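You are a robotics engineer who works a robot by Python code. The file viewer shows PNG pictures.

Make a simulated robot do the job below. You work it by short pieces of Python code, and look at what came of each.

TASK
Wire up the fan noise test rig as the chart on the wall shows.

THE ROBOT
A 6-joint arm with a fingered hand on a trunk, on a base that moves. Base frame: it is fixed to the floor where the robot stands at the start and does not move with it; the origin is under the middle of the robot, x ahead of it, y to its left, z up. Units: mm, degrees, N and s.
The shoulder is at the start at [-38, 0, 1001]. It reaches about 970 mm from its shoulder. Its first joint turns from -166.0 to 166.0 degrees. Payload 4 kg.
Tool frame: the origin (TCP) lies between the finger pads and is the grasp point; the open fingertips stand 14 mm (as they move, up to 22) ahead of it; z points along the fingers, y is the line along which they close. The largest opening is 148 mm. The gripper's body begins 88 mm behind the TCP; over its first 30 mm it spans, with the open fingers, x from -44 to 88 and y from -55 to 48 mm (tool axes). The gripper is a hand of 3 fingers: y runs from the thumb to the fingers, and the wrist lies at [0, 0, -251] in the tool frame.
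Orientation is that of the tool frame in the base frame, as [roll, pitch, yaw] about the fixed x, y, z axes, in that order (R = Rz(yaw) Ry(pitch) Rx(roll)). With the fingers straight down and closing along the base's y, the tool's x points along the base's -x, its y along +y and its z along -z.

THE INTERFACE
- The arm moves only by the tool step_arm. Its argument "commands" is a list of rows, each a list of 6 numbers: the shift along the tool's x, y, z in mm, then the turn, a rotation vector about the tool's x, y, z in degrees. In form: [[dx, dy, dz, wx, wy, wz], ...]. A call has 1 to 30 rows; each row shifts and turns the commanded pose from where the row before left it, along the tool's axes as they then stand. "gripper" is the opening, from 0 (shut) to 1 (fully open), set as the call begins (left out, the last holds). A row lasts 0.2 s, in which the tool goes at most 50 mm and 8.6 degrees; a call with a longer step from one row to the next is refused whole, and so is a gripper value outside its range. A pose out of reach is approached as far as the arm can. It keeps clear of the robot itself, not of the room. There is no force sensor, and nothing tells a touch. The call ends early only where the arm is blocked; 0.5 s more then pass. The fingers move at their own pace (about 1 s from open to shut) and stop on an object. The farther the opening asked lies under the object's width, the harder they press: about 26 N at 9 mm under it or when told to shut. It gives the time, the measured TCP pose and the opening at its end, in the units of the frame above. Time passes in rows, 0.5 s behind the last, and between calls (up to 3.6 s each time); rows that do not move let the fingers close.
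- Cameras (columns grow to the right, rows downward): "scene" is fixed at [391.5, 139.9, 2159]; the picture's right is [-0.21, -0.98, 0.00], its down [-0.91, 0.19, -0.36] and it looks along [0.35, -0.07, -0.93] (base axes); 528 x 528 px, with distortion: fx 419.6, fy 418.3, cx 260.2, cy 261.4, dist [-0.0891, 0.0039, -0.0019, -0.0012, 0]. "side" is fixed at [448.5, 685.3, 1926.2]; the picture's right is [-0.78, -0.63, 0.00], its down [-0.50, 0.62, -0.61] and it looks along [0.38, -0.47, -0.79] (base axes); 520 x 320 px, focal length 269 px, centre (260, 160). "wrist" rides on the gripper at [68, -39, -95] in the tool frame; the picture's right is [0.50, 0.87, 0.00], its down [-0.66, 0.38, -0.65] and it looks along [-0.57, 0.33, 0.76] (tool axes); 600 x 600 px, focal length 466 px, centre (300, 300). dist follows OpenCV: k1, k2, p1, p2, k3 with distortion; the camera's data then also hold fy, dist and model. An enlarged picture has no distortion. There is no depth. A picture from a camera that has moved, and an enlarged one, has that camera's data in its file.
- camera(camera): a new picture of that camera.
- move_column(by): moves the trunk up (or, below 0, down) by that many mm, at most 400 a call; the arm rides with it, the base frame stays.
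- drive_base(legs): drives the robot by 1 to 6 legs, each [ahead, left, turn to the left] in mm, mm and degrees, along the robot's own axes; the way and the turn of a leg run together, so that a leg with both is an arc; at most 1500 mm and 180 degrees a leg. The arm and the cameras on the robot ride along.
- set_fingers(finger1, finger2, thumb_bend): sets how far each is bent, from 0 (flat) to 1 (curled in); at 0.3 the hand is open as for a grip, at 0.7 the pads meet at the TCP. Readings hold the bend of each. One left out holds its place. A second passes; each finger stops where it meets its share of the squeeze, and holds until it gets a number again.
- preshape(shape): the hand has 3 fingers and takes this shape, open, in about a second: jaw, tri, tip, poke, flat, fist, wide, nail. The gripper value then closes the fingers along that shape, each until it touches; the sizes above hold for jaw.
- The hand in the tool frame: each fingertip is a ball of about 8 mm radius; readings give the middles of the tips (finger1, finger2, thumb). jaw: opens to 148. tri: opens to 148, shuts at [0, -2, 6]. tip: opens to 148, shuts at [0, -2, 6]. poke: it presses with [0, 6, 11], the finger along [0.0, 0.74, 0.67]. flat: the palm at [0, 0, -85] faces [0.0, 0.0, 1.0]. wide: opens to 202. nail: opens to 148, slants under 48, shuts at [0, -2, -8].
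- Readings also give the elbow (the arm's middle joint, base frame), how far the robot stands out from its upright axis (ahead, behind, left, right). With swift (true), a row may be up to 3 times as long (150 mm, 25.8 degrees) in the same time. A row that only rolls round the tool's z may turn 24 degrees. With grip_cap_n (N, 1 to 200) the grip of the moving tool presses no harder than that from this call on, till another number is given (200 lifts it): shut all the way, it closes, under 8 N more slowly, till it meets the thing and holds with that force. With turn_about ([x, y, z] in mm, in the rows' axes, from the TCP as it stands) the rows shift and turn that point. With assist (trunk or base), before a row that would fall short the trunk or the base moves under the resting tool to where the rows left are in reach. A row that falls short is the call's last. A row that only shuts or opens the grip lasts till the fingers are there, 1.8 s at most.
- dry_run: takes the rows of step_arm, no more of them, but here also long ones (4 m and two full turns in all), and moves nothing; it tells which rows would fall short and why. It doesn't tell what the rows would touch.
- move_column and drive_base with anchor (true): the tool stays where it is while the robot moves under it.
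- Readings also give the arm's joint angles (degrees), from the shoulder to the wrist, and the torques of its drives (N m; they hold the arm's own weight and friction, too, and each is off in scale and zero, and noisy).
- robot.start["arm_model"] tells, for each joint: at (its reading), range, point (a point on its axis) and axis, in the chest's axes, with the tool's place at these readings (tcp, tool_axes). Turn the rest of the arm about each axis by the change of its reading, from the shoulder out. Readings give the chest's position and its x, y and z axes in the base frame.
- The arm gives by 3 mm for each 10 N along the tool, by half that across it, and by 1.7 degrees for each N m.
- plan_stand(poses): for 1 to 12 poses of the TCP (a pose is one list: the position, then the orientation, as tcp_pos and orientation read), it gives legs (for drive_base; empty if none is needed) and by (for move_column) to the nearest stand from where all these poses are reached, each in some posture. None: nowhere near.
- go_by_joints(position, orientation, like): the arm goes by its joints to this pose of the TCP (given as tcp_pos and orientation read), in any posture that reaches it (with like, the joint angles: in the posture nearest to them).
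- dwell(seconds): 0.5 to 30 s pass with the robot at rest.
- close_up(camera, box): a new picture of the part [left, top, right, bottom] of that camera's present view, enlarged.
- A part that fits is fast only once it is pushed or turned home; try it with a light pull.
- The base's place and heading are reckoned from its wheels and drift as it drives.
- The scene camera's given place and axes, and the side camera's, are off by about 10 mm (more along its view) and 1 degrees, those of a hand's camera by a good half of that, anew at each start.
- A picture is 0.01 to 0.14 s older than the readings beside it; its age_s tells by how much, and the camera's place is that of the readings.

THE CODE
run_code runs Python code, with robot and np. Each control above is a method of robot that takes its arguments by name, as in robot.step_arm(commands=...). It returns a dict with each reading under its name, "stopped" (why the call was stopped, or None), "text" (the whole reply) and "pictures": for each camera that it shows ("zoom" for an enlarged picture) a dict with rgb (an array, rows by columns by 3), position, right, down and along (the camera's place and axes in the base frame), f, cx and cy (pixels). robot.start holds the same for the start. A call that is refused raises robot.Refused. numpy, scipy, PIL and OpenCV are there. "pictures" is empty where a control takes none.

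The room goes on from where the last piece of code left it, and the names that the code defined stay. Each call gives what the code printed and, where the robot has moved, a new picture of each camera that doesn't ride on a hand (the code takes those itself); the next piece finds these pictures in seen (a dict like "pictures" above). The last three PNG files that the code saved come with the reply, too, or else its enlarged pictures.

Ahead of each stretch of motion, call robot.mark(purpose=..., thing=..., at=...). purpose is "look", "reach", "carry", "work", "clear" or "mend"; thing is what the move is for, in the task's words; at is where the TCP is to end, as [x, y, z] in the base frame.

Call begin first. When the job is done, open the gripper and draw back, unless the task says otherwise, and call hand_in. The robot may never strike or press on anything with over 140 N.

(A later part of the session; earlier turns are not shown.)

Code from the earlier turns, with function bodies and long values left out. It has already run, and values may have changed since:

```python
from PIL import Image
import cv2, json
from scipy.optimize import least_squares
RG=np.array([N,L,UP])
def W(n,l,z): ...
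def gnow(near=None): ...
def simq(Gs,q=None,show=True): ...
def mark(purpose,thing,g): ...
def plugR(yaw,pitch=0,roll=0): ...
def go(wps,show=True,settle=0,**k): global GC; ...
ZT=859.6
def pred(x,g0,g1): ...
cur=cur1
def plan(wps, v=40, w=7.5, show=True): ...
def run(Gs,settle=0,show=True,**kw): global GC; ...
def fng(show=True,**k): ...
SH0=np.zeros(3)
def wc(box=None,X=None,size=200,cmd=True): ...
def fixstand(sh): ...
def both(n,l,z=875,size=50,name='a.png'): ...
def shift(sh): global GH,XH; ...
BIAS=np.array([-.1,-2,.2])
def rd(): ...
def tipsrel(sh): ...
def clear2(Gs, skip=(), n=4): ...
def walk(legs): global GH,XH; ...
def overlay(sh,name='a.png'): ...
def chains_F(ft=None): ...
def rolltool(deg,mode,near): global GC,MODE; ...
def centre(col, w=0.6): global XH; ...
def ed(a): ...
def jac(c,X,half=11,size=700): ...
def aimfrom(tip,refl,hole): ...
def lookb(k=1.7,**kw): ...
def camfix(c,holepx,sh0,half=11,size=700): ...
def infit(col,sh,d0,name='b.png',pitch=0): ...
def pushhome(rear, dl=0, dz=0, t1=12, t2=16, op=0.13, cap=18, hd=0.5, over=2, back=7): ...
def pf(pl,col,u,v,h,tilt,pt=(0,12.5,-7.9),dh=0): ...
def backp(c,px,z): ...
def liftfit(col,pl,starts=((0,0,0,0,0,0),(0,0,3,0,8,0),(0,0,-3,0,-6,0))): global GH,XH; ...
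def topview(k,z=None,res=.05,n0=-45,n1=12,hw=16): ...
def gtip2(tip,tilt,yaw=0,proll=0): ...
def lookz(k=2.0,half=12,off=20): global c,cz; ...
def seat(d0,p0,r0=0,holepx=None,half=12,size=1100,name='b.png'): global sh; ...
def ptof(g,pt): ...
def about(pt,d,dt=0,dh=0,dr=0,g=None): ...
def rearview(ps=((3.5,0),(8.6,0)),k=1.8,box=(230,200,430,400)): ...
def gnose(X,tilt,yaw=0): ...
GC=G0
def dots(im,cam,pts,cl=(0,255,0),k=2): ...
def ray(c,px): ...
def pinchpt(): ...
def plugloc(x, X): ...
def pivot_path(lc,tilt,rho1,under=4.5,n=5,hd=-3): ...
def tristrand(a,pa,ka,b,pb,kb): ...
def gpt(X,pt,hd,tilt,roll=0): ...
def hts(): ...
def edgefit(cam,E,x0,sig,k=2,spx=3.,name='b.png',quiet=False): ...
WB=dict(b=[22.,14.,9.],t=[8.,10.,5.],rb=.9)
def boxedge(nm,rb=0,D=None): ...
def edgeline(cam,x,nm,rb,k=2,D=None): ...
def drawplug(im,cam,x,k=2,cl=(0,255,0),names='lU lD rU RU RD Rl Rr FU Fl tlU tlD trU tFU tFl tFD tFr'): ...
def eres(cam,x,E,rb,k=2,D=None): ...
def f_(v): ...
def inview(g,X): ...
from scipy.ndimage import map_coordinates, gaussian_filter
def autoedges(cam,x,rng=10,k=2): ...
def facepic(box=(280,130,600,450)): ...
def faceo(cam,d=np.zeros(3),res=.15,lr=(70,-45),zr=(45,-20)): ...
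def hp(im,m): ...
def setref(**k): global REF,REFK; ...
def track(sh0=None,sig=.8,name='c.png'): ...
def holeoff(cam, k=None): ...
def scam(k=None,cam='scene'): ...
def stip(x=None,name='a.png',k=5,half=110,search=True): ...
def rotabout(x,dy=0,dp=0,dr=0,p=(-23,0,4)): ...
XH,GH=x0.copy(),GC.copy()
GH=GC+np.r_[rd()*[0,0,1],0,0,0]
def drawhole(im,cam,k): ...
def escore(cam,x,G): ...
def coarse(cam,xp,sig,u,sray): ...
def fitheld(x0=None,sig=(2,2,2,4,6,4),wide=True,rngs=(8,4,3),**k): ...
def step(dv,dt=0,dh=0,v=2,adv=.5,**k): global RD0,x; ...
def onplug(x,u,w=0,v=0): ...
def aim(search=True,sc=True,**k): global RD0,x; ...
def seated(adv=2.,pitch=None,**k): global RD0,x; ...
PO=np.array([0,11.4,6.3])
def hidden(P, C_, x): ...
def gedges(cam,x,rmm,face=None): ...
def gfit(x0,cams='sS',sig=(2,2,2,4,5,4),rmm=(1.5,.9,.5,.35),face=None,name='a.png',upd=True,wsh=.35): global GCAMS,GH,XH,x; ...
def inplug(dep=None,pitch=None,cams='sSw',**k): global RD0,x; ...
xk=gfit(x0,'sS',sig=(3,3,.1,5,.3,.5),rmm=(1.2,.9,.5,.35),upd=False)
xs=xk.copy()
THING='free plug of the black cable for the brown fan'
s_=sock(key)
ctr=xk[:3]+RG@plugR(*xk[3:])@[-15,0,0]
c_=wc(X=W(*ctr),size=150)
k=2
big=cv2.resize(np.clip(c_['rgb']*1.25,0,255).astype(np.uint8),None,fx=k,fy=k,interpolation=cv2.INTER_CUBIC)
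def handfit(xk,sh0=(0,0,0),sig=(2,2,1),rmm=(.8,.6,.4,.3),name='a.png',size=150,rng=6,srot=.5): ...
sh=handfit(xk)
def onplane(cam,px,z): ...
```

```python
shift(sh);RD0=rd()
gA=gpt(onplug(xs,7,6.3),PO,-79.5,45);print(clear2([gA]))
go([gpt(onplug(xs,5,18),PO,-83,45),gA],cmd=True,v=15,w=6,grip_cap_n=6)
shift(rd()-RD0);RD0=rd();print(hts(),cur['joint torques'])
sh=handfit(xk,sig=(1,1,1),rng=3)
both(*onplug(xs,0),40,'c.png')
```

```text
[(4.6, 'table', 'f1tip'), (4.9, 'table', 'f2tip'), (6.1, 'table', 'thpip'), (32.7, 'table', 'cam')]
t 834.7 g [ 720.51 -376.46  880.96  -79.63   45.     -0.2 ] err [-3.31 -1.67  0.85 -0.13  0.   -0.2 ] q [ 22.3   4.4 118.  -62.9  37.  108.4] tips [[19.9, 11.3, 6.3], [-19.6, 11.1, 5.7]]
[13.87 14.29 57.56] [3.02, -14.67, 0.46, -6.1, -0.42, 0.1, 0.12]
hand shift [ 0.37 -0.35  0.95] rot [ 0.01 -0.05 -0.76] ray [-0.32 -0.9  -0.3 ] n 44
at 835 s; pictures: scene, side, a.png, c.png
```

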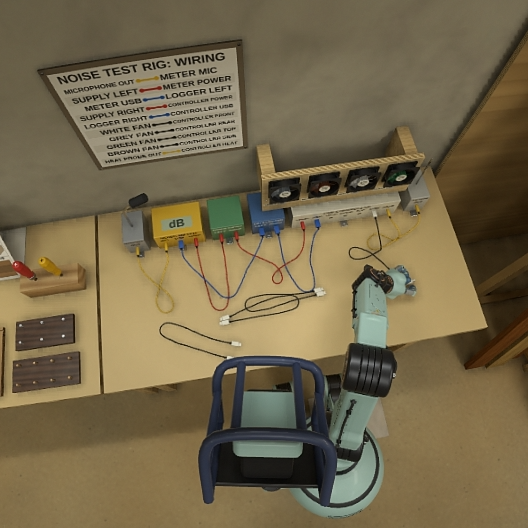

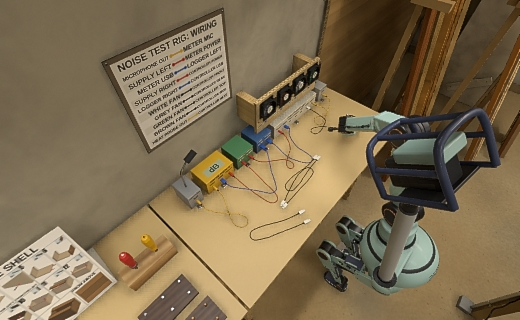

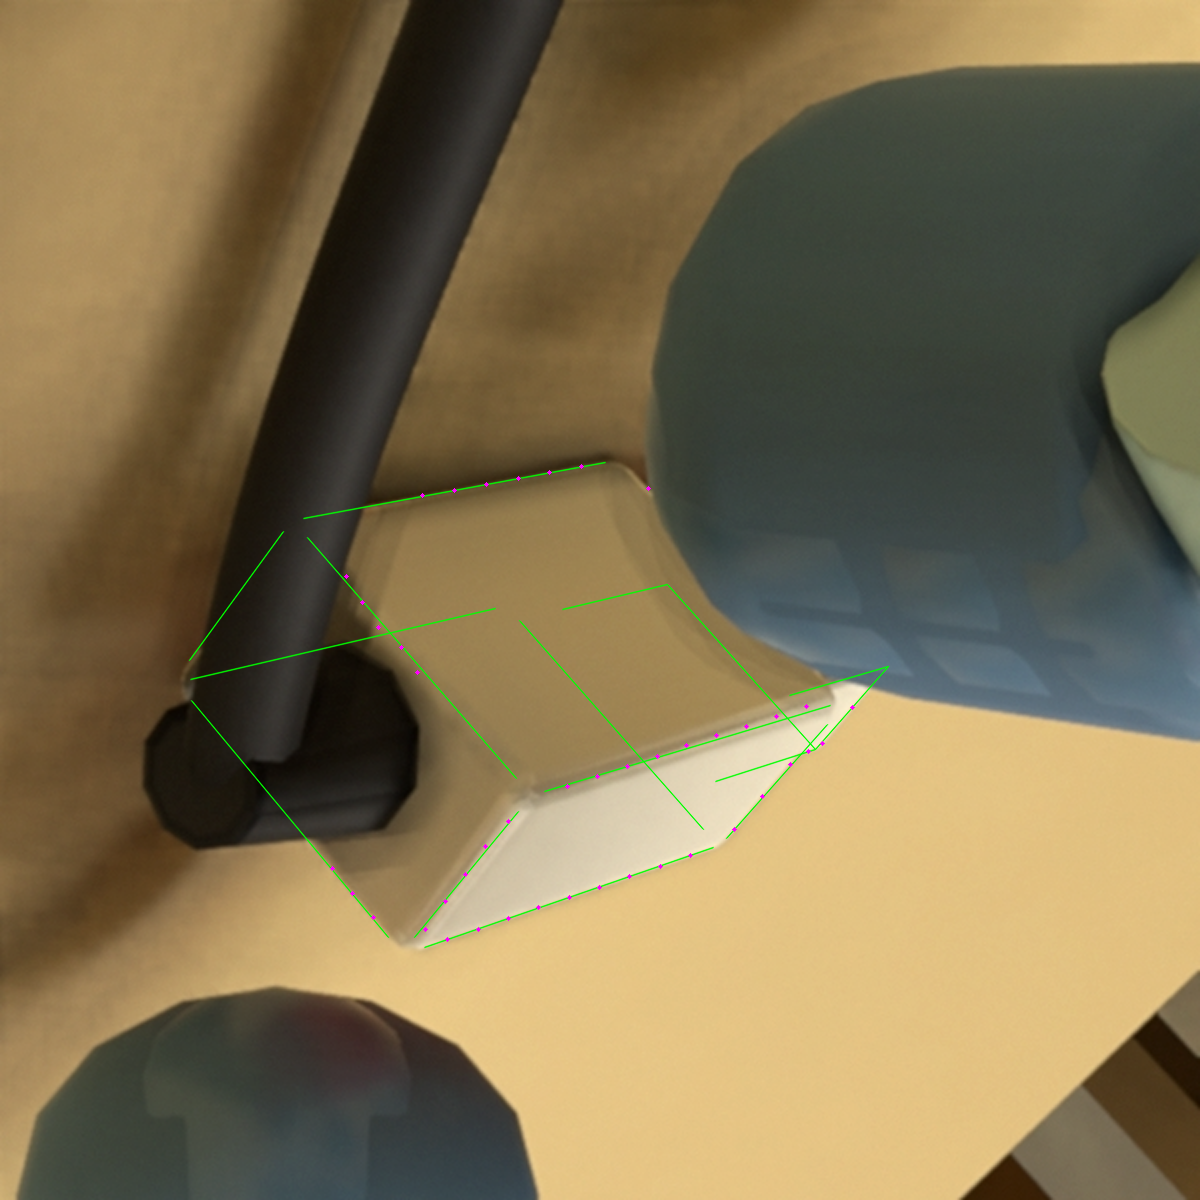

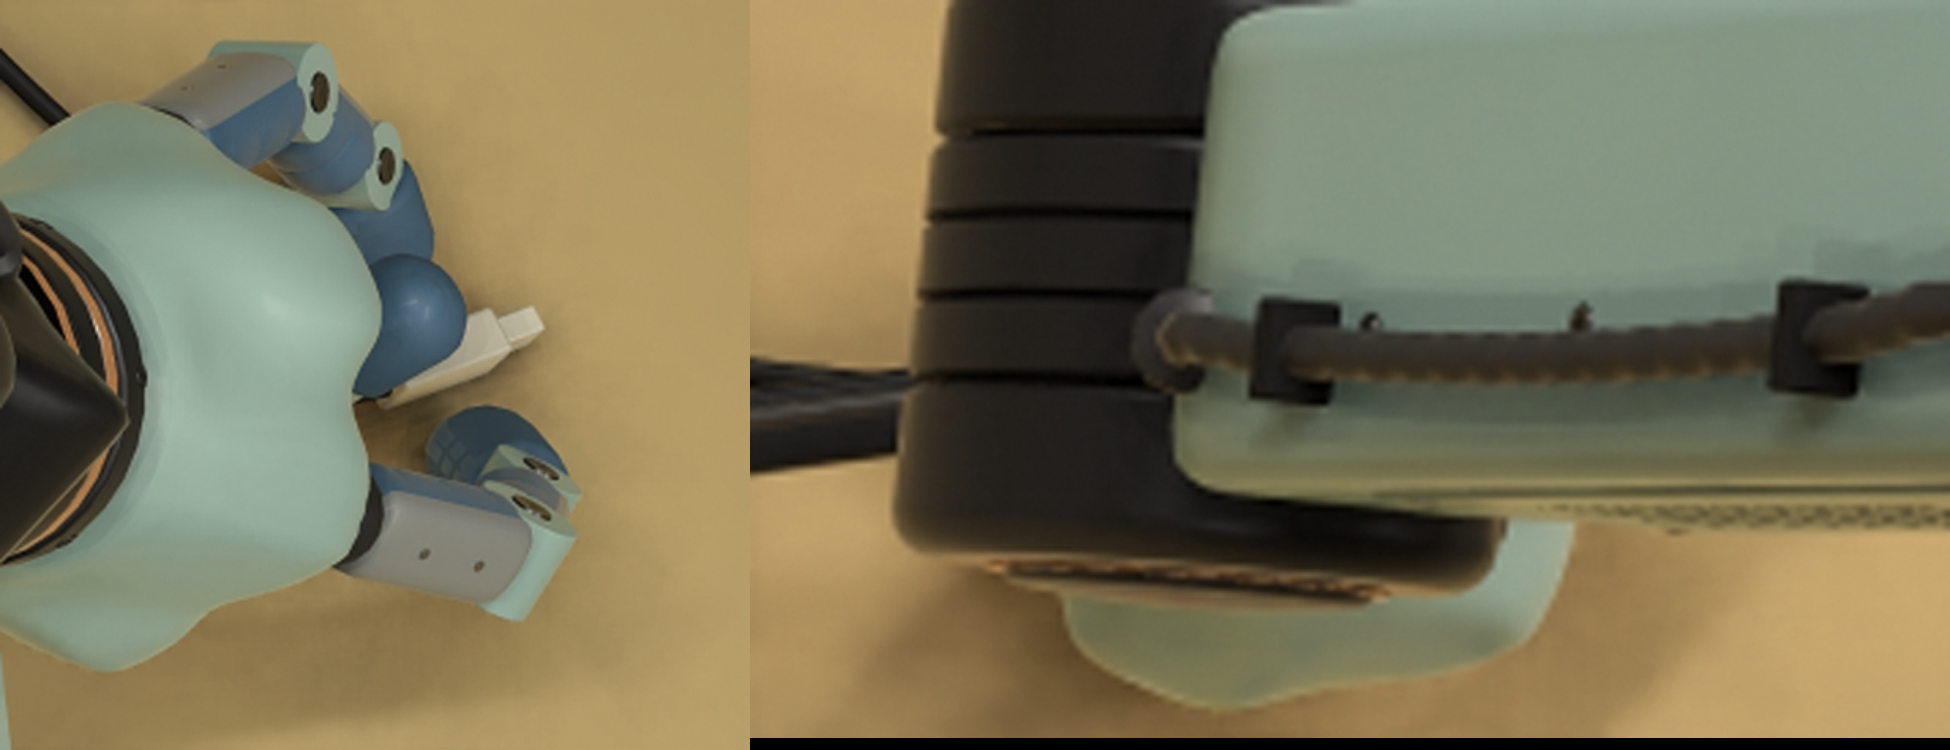

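```python
shift(sh);RD0=rd();print(tipsrel(np.zeros(3))[:2]+s_-[0,0,ZT],[plugloc(xs,p+s_)+[30,0,0] for p in tipsrel(np.zeros(3))[:2]])
go([about(PO,np.array([0,0,-1.3]))],cmd=True,v=3)
fng(a=.72,b=.72);shift(rd()-RD0);RD0=rd();print(hts(),cur['joint torques'])
x=gfit(xk,'sw',sig=(1.5,1.5,1,4,4,4),rmm=(1.5,1.2,.9,.5,.35));print(x,[plugloc(x,p+s_)+[30,0,0] for p in tipsrel(np.zeros(3))[:2]])
```

```text
[[ 745.95 -382.98   13.54]
 [ 707.01 -389.63   13.82]] [array([ 6.23, 20.27,  6.68]), array([  5.65, -19.23,   6.97])]
t 835.4 g [ 720.43 -376.76  879.06  -79.63   45.     -0.2 ] err [-3.62 -2.74 -0.21 -0.13  0.   -0.2 ] q [ 22.3   4.6 118.  -63.2  36.9 108.7] tips [[19.9, 11.3, 6.3], [-19.6, 11.1, 5.7]]
t 836.7 bend [0.65, 0.65, 1.0] [[13.5, 7.6, 6.9], [-13.9, 8.1, 6.8], [-0.4, 28.4, -39.7]] w 36.6
[ 9.25  9.77 56.96] [2.42, -14.33, 0.31, -5.76, -0.28, 0.19, 0.09]
plug rel [-288.86 -275.92 -124.59] ypr [-79.47  -0.22  91.34] sd [0.11 0.18 0.4  0.19 0.2  0.3 ] n [40, 31] wrist off [-0.58  0.34 -0.19]
[ 730.46 -410.21  866.3   -79.47   -0.22   91.34] [array([  4.05,   1.78, -13.73]), array([ 4.32,  2.84, 13.65])]
at 837 s; pictures: scene, side, a.png
```

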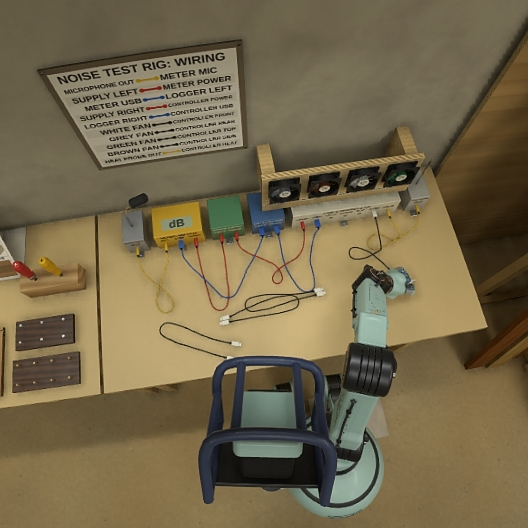

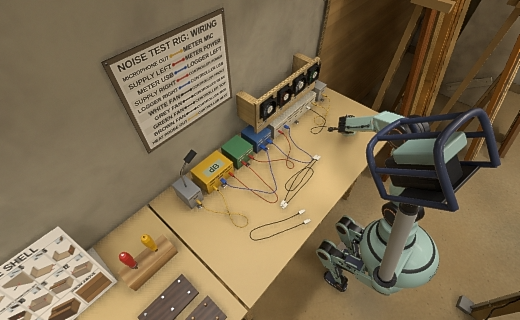

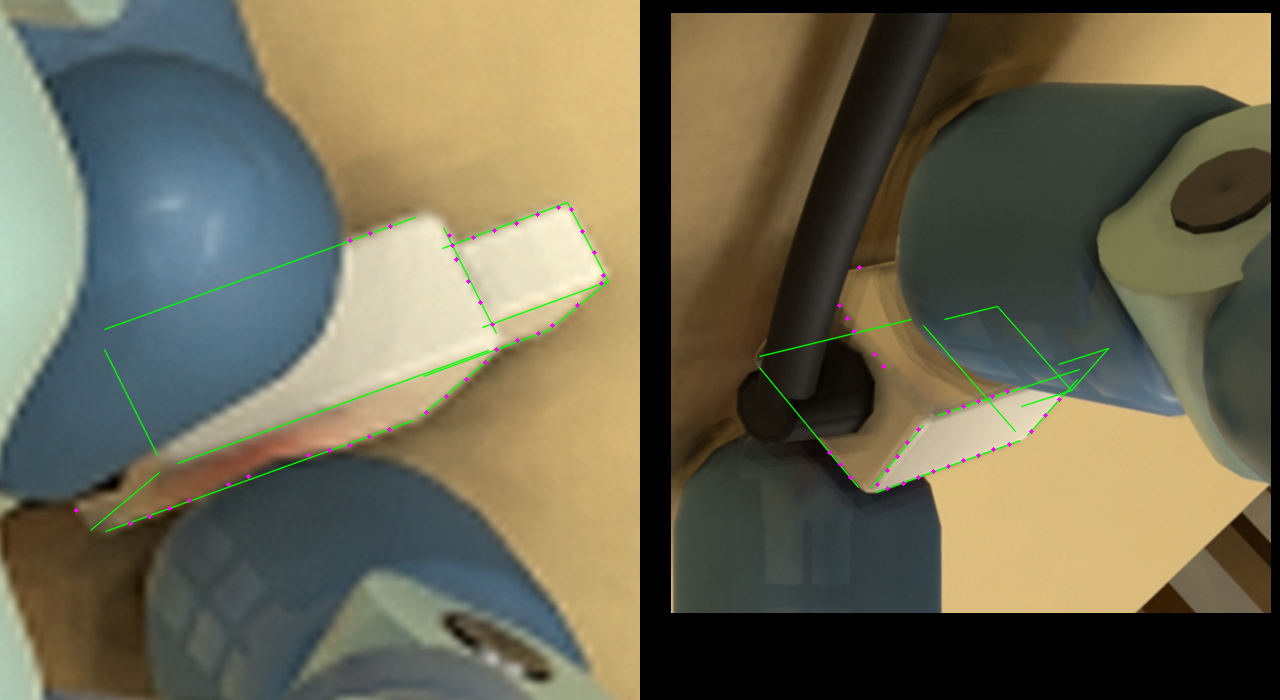

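```python
pp=pinchpt();gB=about(pp,np.array([20,-35,3.]),dh=-45)
mark('carry',THING,gB)
Gs,ok=plan([about(pp,np.array([0,0,3.5])),about(pp,np.array([8,-14,5.]),dh=-18),gB],v=12,w=6);simq(Gs);run(Gs)
shift(rd()-RD0);RD0=rd();print(hts(),cur['joint torques'])
xp=pred(XH,GH,GC);print(xp)
x=gfit(xp,'sw',sig=(1.5,1.5,1.5,4,4,4),rmm=(1.5,1.2,.9,.5,.35),wsh=1);print(x,[plugloc(x,p+s_)+[30,0,0] for p in tipsrel(np.zeros(3))[:2]])
c=wc(X=W(*onplug(x,0)),size=300);Image.fromarray(np.clip(c['rgb']*1.2,0,255).astype(np.uint8)).resize((900,900)).save('b.png')
```

```text
10 rows 1 0 every row is in reach []
n 10 end q [ 22.  27.  79. -40.  77. 117.] min [ 20.   5.  79. -62.  38. 109.] max [ 22.  27. 117. -40.  77. 117.] step [1. 3. 6. 4. 5. 1.] err 0.0
t 839.1 g [ 750.57 -415.8   882.16 -124.23   44.9    -0.  ] err [-1.41 -4.71  0.19  0.27 -0.1  -0.  ] q [ 22.4  27.1  79.3 -40.1  76.4 117. ] tips [[11.3, 5.1, 6.3], [-11.4, 6.9, 5.8]]
[10.74 12.36 58.99] [3.59, -21.4, 0.5, -6.34, -0.74, 0.19, 0.08]
[ 733.27 -443.39  869.11 -124.47   -0.22   91.34]
plug rel [-286.54 -308.2  -123.32] ypr [-125.73   -3.84   91.03] sd [0.33 0.54 1.22 0.36 0.34 0.51] n [38, 14] wrist off [-0.38  1.08 -2.28]
[ 732.77 -442.49  867.57 -125.73   -3.84   91.03] [array([  1.97,   0.3 , -11.8 ]), array([ 3.26,  2.42, 10.84])]
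at 839 s; pictures: scene, side, a.png, b.png
```

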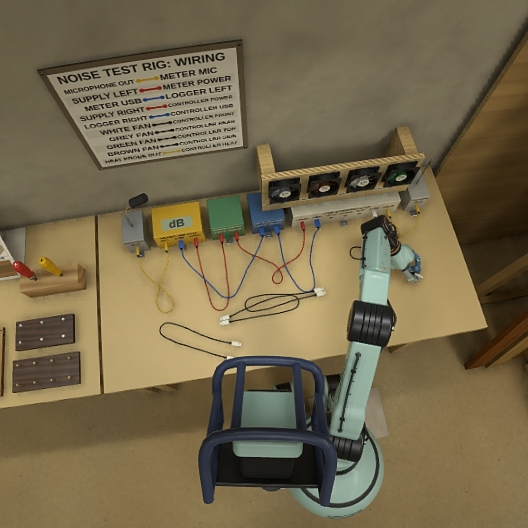

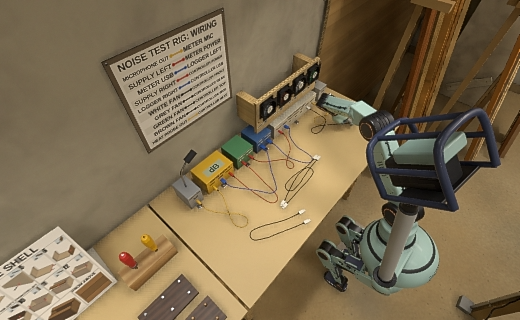

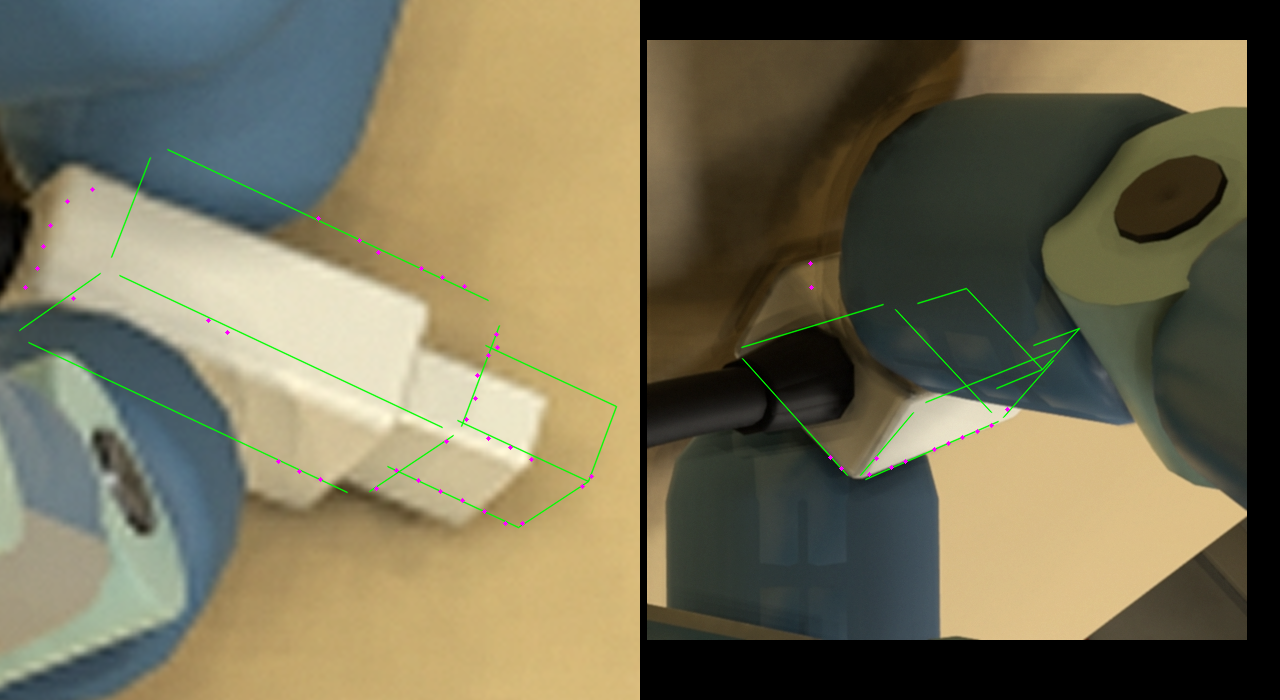

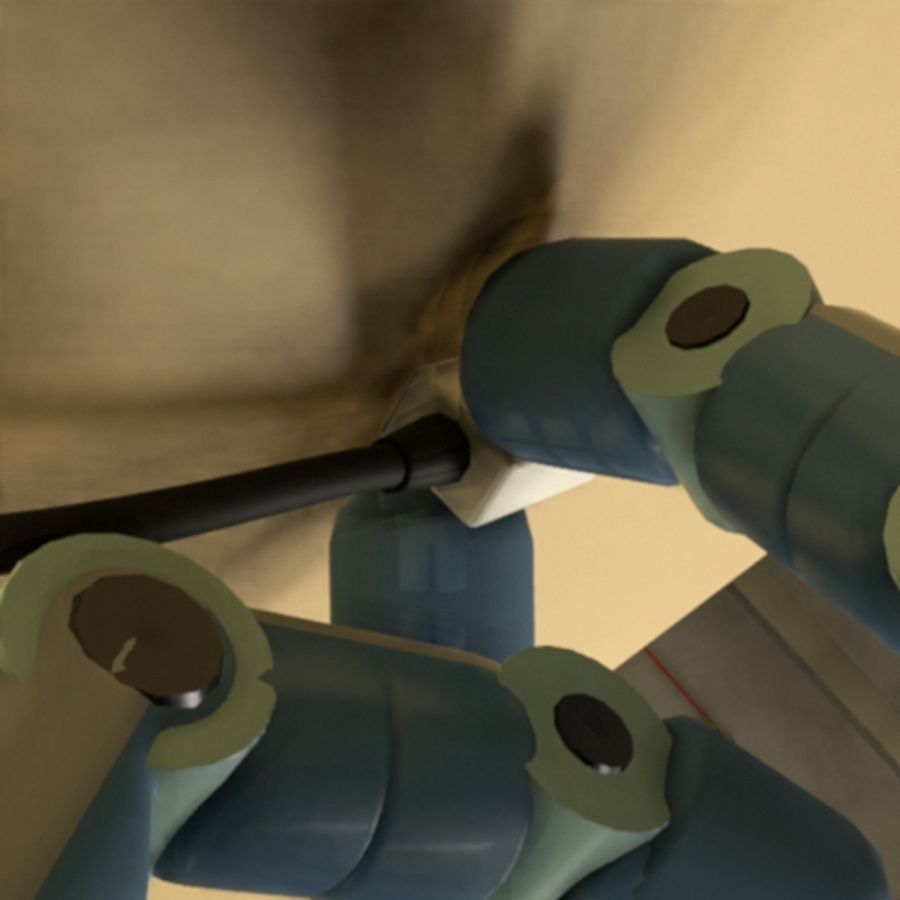

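```python
x1=xp.copy();x1[:3]+=RG@plugR(*xp[3:])@[-4.5,0,0];x1[3]+=1;x1[2]-=1
xS=gfit(x1,'s',sig=(2,2,.5,4,4,4),rmm=(1.5,1.2,.9,.5,.35),upd=False,name='b.png');print(xS)
xW=gfit(x1,'w',sig=(2,2,2,3,4,4),rmm=(2,1.5,1.2,.9,.5,.35),upd=False,wsh=.01);print(xW,[plugloc(xW,p+s_)+[30,0,0] for p in tipsrel(np.zeros(3))[:2]],GC,gnow(GC[3]))
```

```text
plug rel [-285.34 -305.22 -121.85] ypr [-128.14    3.3    92.92] sd [0.17 0.23 0.53 0.66 0.77 0.64] n [34] wrist off 
[ 733.98 -439.51  869.05 -128.14    3.3    92.92]
plug rel [-284.61 -307.06 -124.46] ypr [-123.87   -2.19   90.45] sd [1.09 0.8  0.56 2.43 1.09 1.44] n [18] wrist off [-0. -0. -0.]
[ 734.7  -441.35  866.43 -123.87   -2.19   90.45] [array([  4.37,   2.46, -11.74]), array([ 4.97,  4.29, 10.95])] [ 754.11 -413.36  881.77 -124.5    45.      0.  ] [ 750.57 -415.8   882.16 -124.23   44.9    -0.  ]
at 839 s; pictures: b.png, a.png
```

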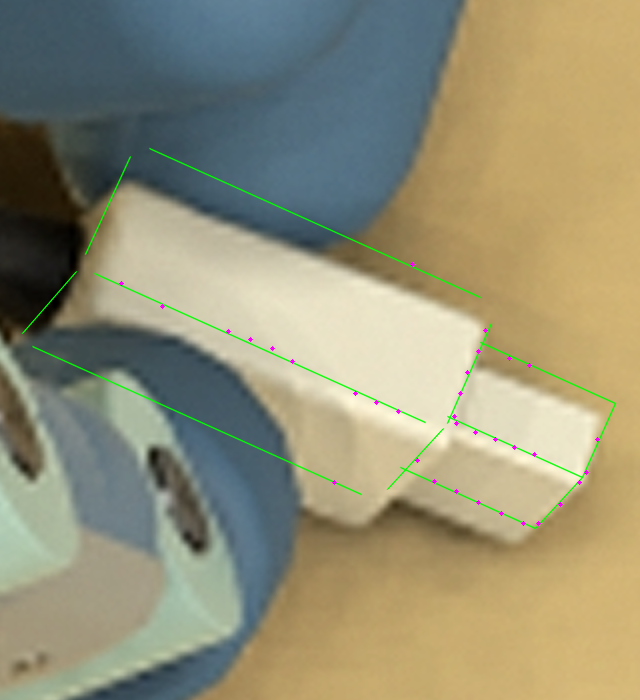

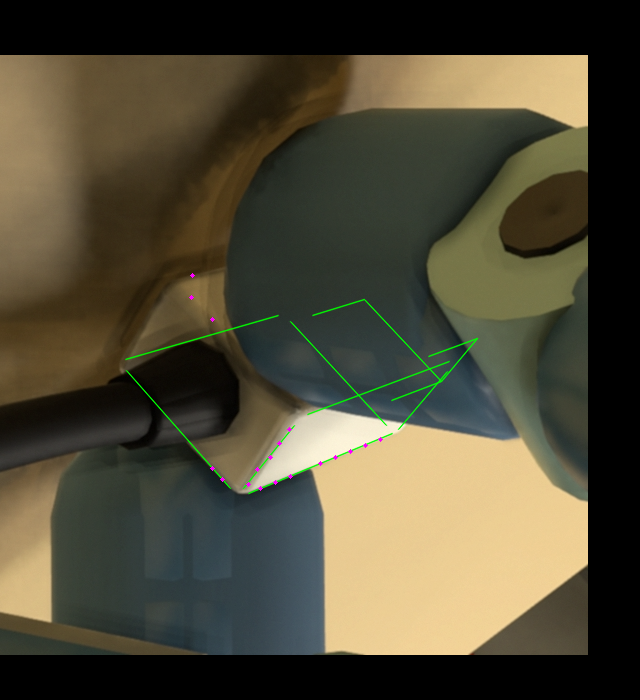

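```python
XH,GH=xW.copy(),GC.copy()
mark('reach',THING,GC)
fng(a=.645,b=.645)
xs=xW.copy();xs[4:]=0;xs[2]=ZT+7
pp=pinchpt();print([plugloc(xs,p+s_)+[30,0,0] for p in tipsrel(np.zeros(3))[:2]],hts())
xW=gfit(np.r_[xs[:4],0,90.5],'w',sig=(2,2,1,3,1,4),rmm=(1.5,1.2,.9,.5,.35),upd=False,wsh=.01);print(xW,[plugloc(xW,p+s_)+[30,0,0] for p in tipsrel(np.zeros(3))[:2]])
```

```text
t 840.4 bend [0.64, 0.64, 1.0] [[16.4, 9.3, 6.0], [-15.4, 9.0, 5.8], [-0.3, 27.3, -41.1]] w 37.7
[array([ 7.29, 16.79,  6.54]), array([  6.59, -15.  ,   6.47])] [14.03 13.96 60.07]
plug rel [-286.68 -305.53 -123.65] ypr [-129.89    1.48   89.94] sd [0.32 0.22 0.1  0.31 0.22 0.53] n [39] wrist off [-0.  0.  0.]
[ 732.64 -439.82  867.24 -129.89    1.48   89.94] [array([  5.68,   6.54, -16.88]), array([ 8.31,  6.38, 14.81])]
at 840 s; pictures: scene, side, a.png
```

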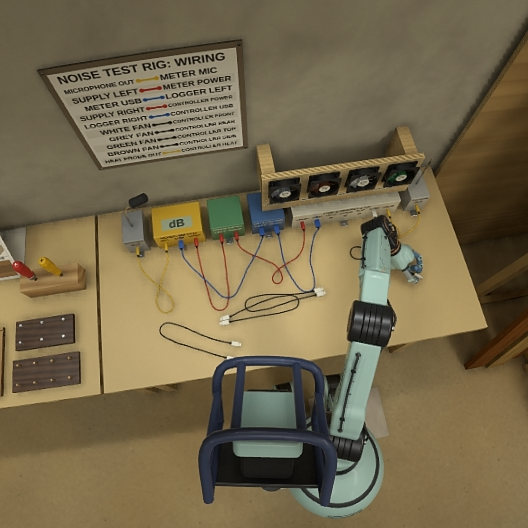

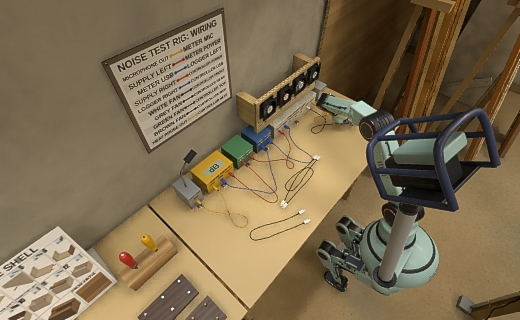

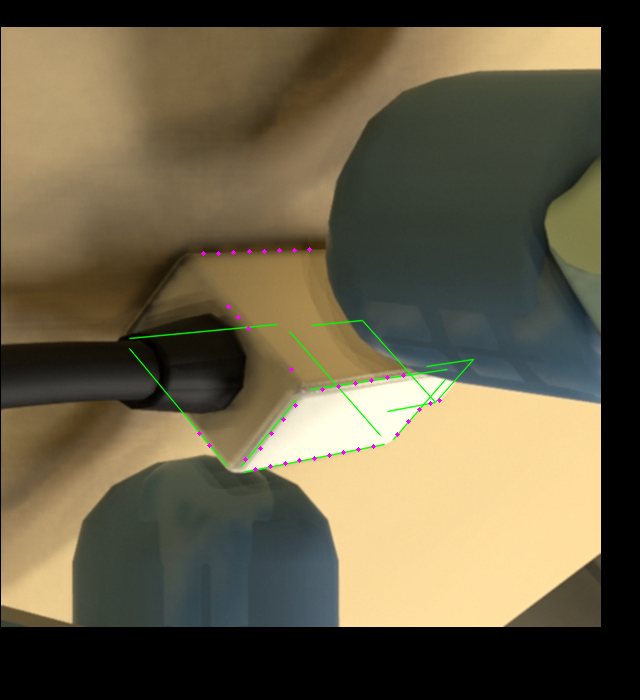

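```python
xs=xW.copy();xs[4:]=0;xs[2]=ZT+7;xs[:2]+= (onplug(xW,0)-onplug(xs,0))[:2]
gC=gpt(onplug(xs,-2.0,5.5),pp,-129.3,45);RD0=rd()
go([gC],cmd=True,v=6,grip_cap_n=18);shift(rd()-RD0);RD0=rd();print(hts())
xW=gfit(xW,'w',sig=(2,2,1,3,1,4),rmm=(1.5,1.2,.9,.5,.35),upd=False,wsh=.01);print(xW,[plugloc(xW,p+s_)+[30,0,0] for p in tipsrel(np.zeros(3))[:2]])
```

```text
t 841.3 g [ 755.29 -406.54  880.66 -128.93   45.2    -0.3 ] err [-4.45 -0.1  -0.1   0.37  0.2  -0.3 ] q [ 21.8  29.9  74.3 -38.2  81.6 118.9] tips [[17.3, 9.6, 6.5], [-15.4, 9.0, 5.8]]
[12.24 12.48 56.74]
plug rel [-286.73 -304.83 -123.97] ypr [-130.6     1.05   82.34] sd [0.86 0.52 0.47 1.59 0.88 0.82] n [12] wrist off [ 0.  0. -0.]
[ 732.59 -439.12  866.92 -130.6     1.05   82.34] [array([ -2.21,   6.98, -13.89]), array([-2.38,  2.69, 18.54])]
at 841 s; pictures: scene, side, a.png
```

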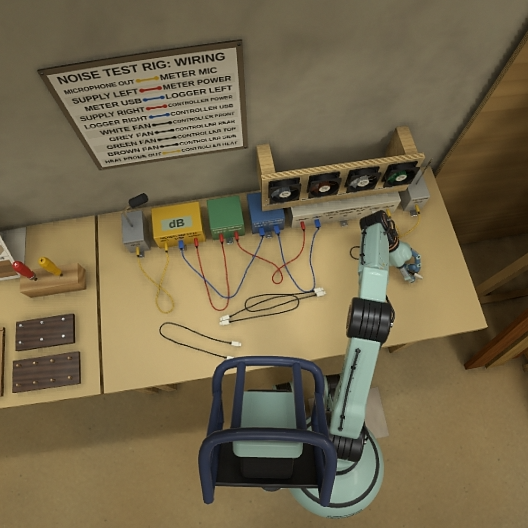

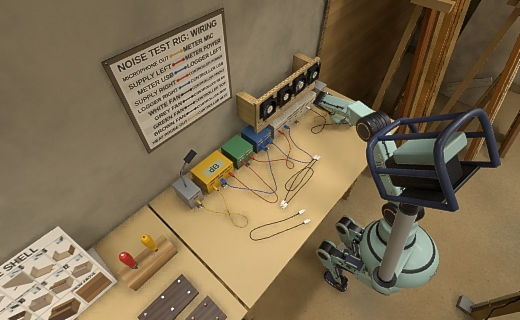

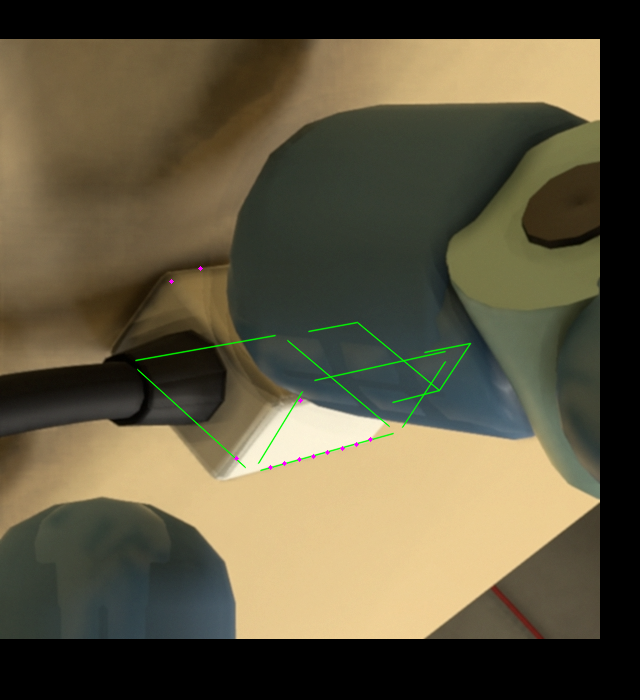

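```python
xk=np.r_[xs[:4],0,90.]
sh=handfit(xk,sig=(1,1,1),rng=3);print([plugloc(xs,p+s_)+[30,0,0] for p in tipsrel(sh)[:2]])
both(*onplug(xs,0),26,'c.png')
```

```text
hand shift [ 0.35 -2.07  0.43] rot [-0.19  1.31 -0.14] ray [-0.88 -0.38 -0.29] n 18
[array([-1.26, 16.21,  5.23]), array([ -1.84, -16.5 ,   5.3 ])]
at 841 s; pictures: a.png, c.png
```

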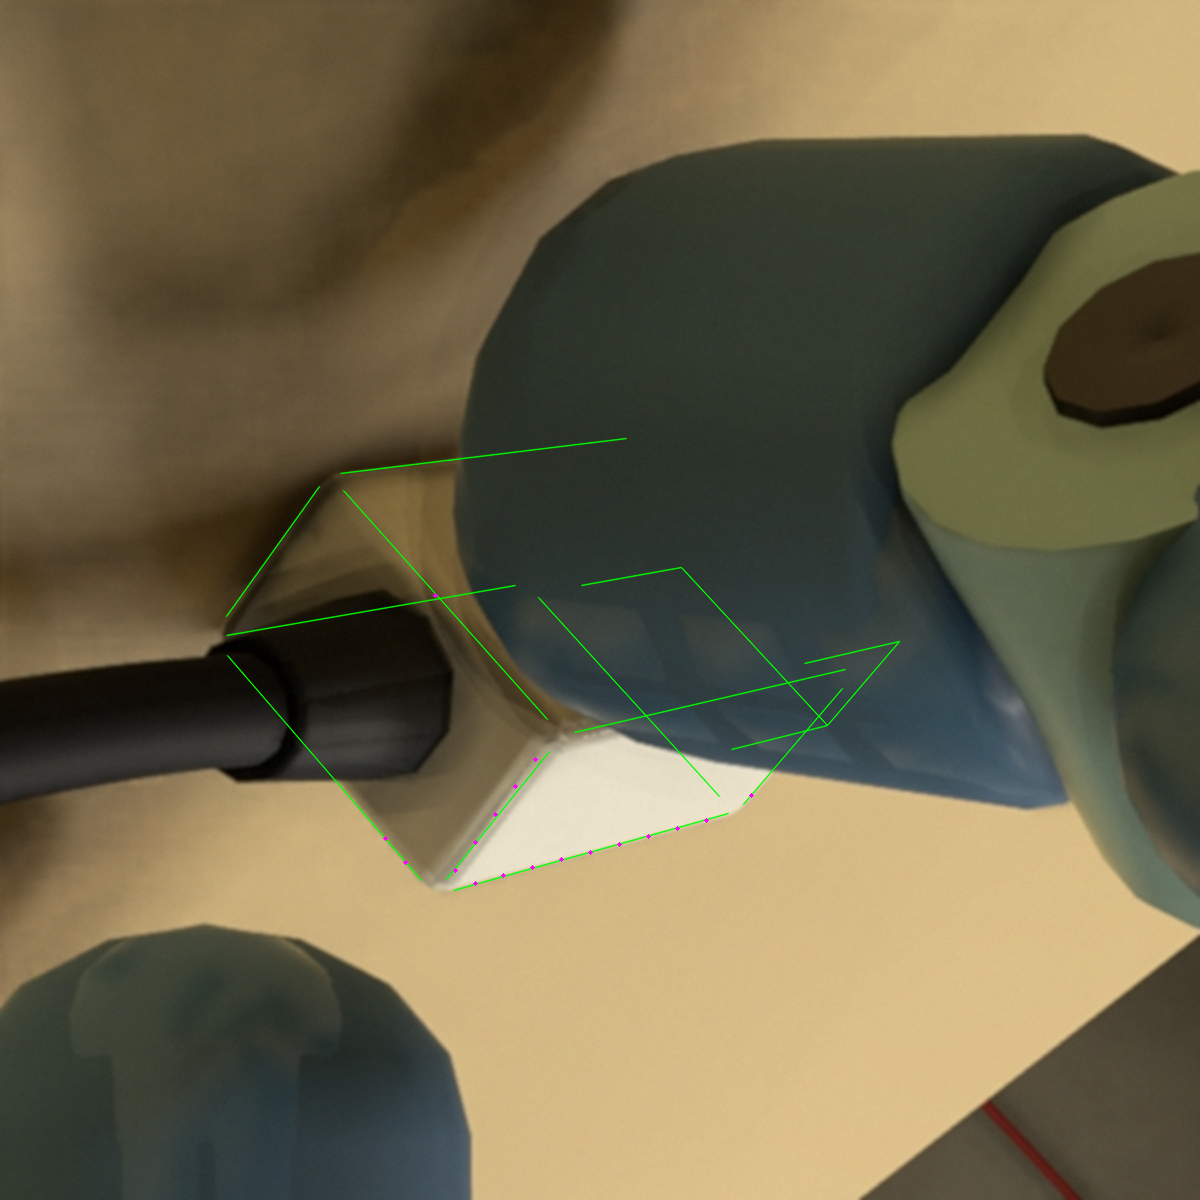

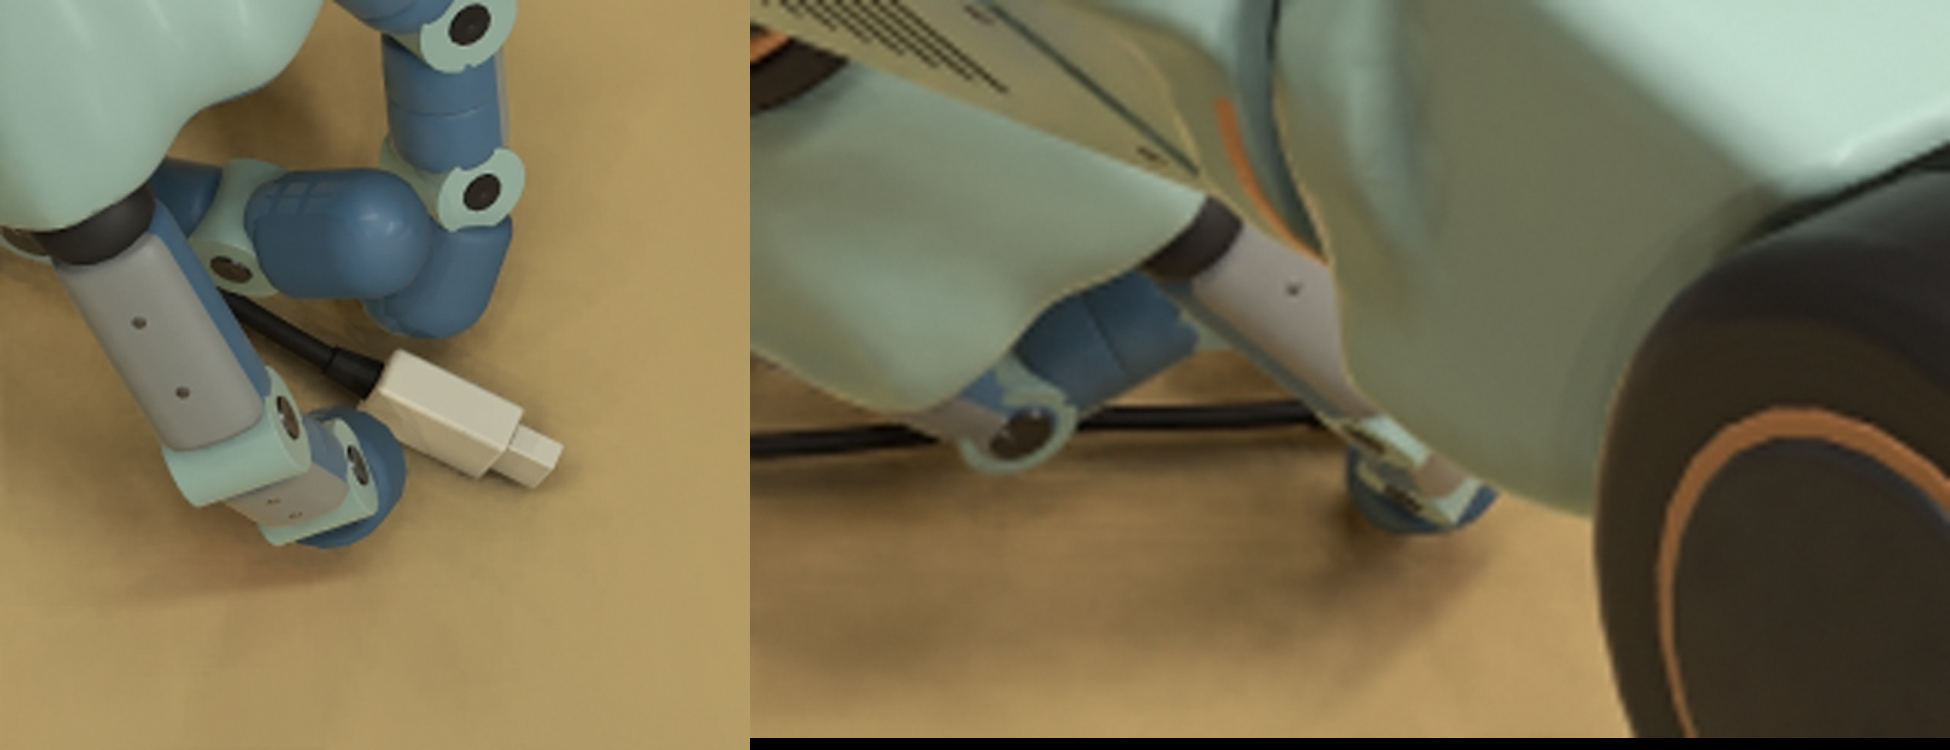

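```python
shift(sh);RD0=rd()
fng(a=.74,b=.74);shift(rd()-RD0);RD0=rd();print(hts(),cur['joint torques'],[plugloc(xs,p+s_)+[30,0,0] for p in tipsrel(np.zeros(3))[:2]])
both(*onplug(xs,0),26,'c.png')
c=wc(X=W(*onplug(xs,0)),size=200);Image.fromarray(np.clip(c['rgb']*1.3,0,255).astype(np.uint8)).resize((900,900)).save('b.png')
```

```text
t 842.5 bend [0.7, 0.7, 1.0] [[9.2, 2.1, 6.3], [-8.5, 3.3, 4.2], [0.1, 27.0, -39.6]] w 36.8
[ 7.62 10.01 57.66] [2.93, -20.17, 0.87, -5.87, -0.19, -0.11, 0.08] [array([-6.56,  7.82,  0.57]), array([-7.01, -9.88,  2.9 ])]
at 842 s; pictures: scene, side, c.png, b.png
```

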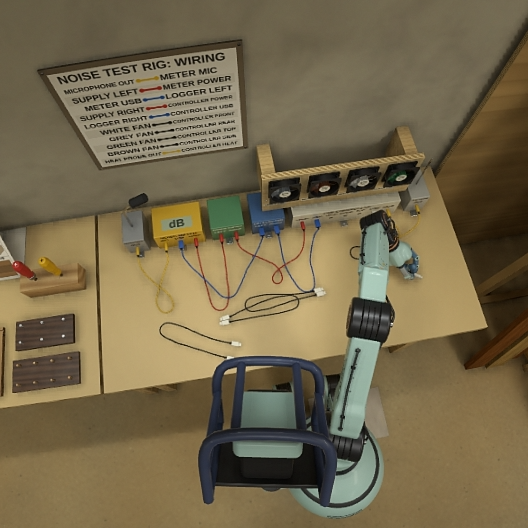

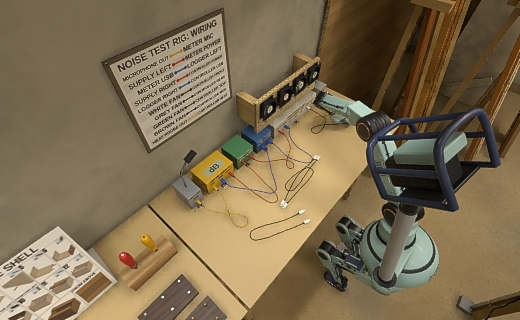

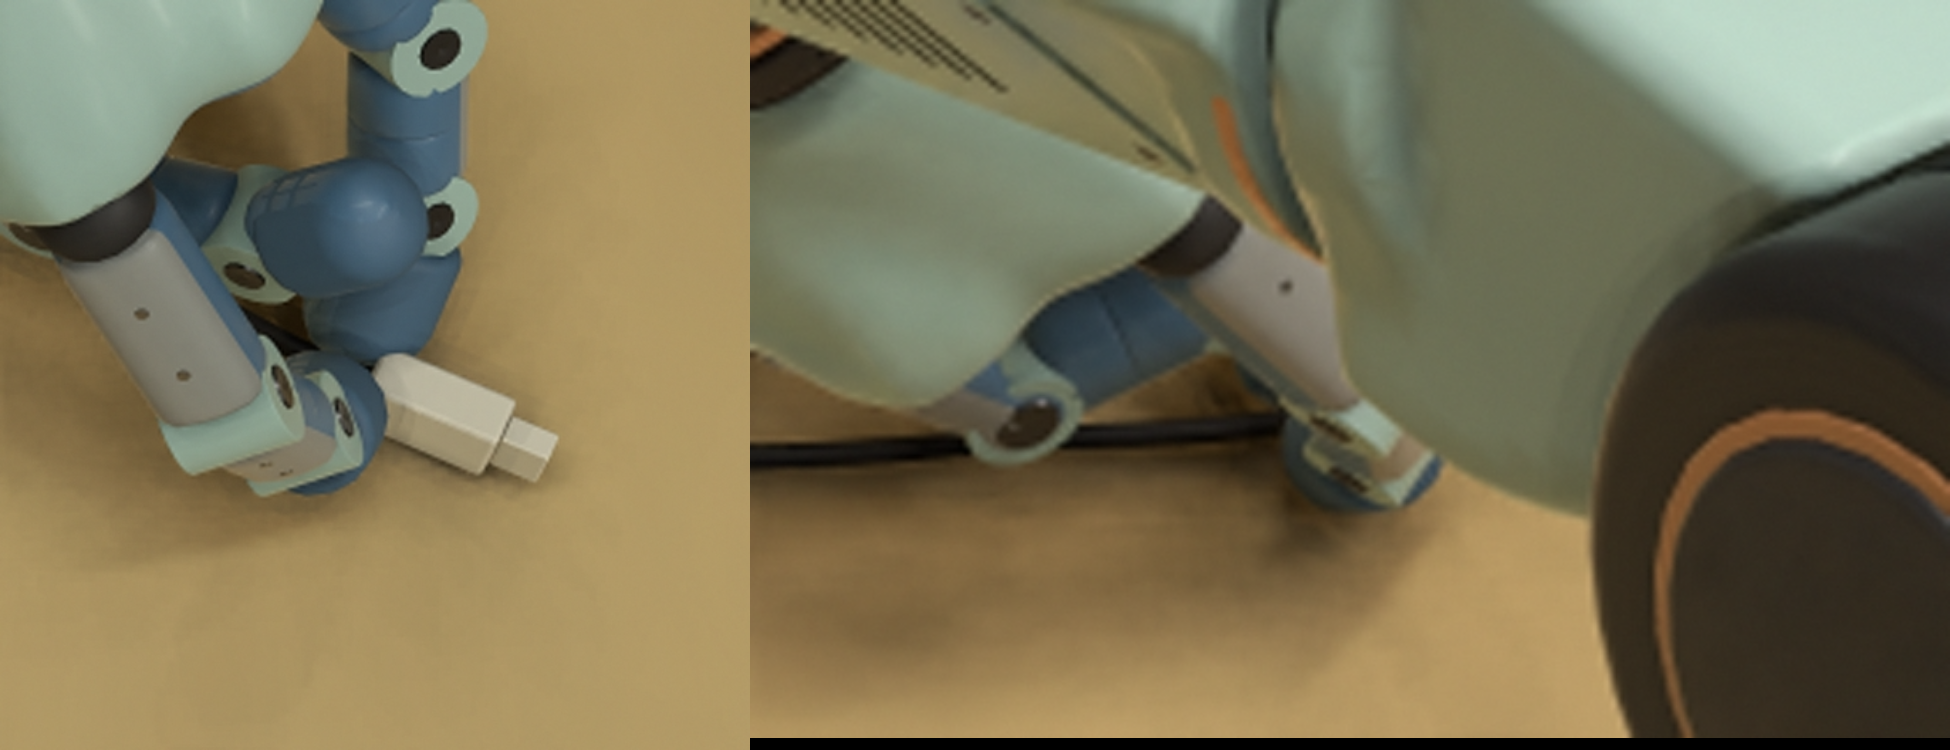

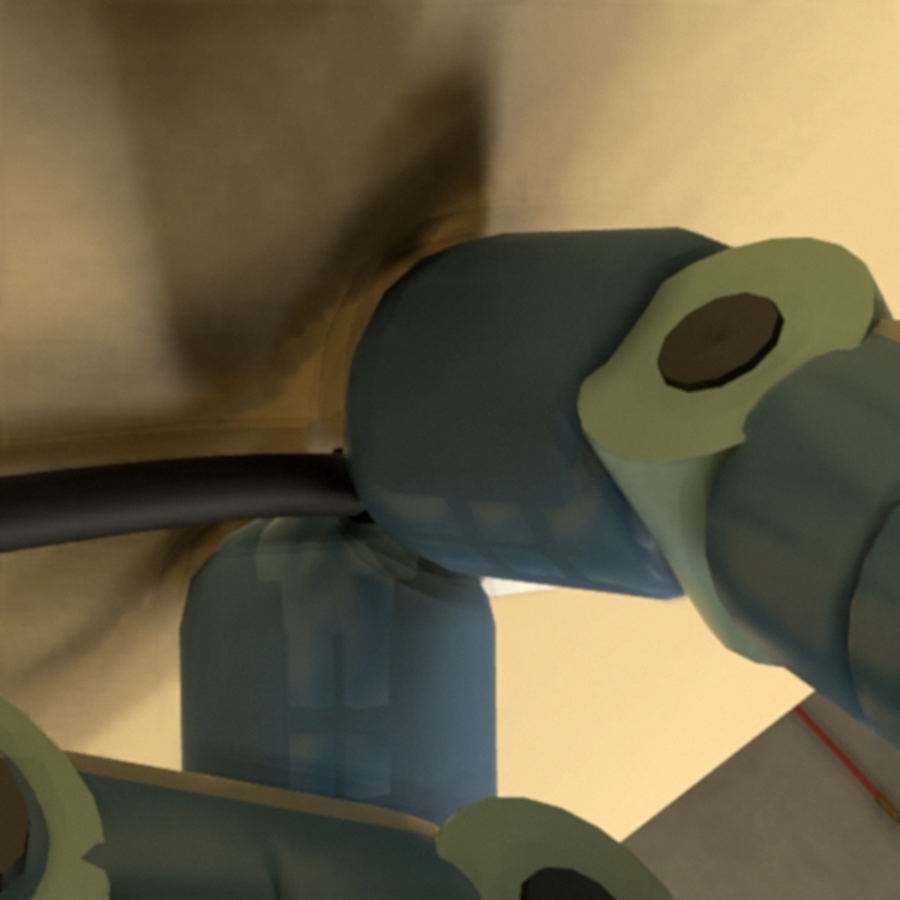

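```python
xS0=gfit(np.r_[xs[:3]+[2,0,0],-124,0,84],'s',sig=(3,3,.3,4,2,6),rmm=(2.5,1.5,1.2,.9,.5,.35),upd=False,name='b.png');print(xS0)
XH,GH=np.r_[xs[:4],0,88.],GC.copy()
pp=pinchpt();mark('carry',THING,gpt(s_+[-45,0,0],pp,0,45,90))
go([about(pp,np.array([0,0,4.])),about(pp,np.array([3,4,35.]),dh=6)],cmd=True,v=8,w=4)
shift(rd()-RD0);RD0=rd();print(hts(),cur['joint torques'])
xp=pred(XH,GH,GC);both(*onplug(xp,5),30,'c.png')
```

```text
plug rel [-286.69 -303.07 -121.95] ypr [-129.47    9.     91.19] sd [0.11 0.14 0.33 0.33 0.55 0.29] n [72] wrist off 
[ 732.63 -437.36  868.94 -129.47    9.     91.19]
t 844.4 g [ 758.18 -401.66  916.46 -123.23   45.1    -0.2 ] err [-3.25  0.1   0.36  0.07  0.1  -0.2 ] q [ 21.1  25.3  76.6 -39.7  80.2 114.1] tips [[1.8, -4.2, -0.8], [-3.6, 4.6, 3.9]]
[43.48 46.42 94.25] [3.45, -20.47, 0.48, -7.11, -0.64, 0.23, 0.05]
at 844 s; pictures: scene, side, b.png, c.png
```

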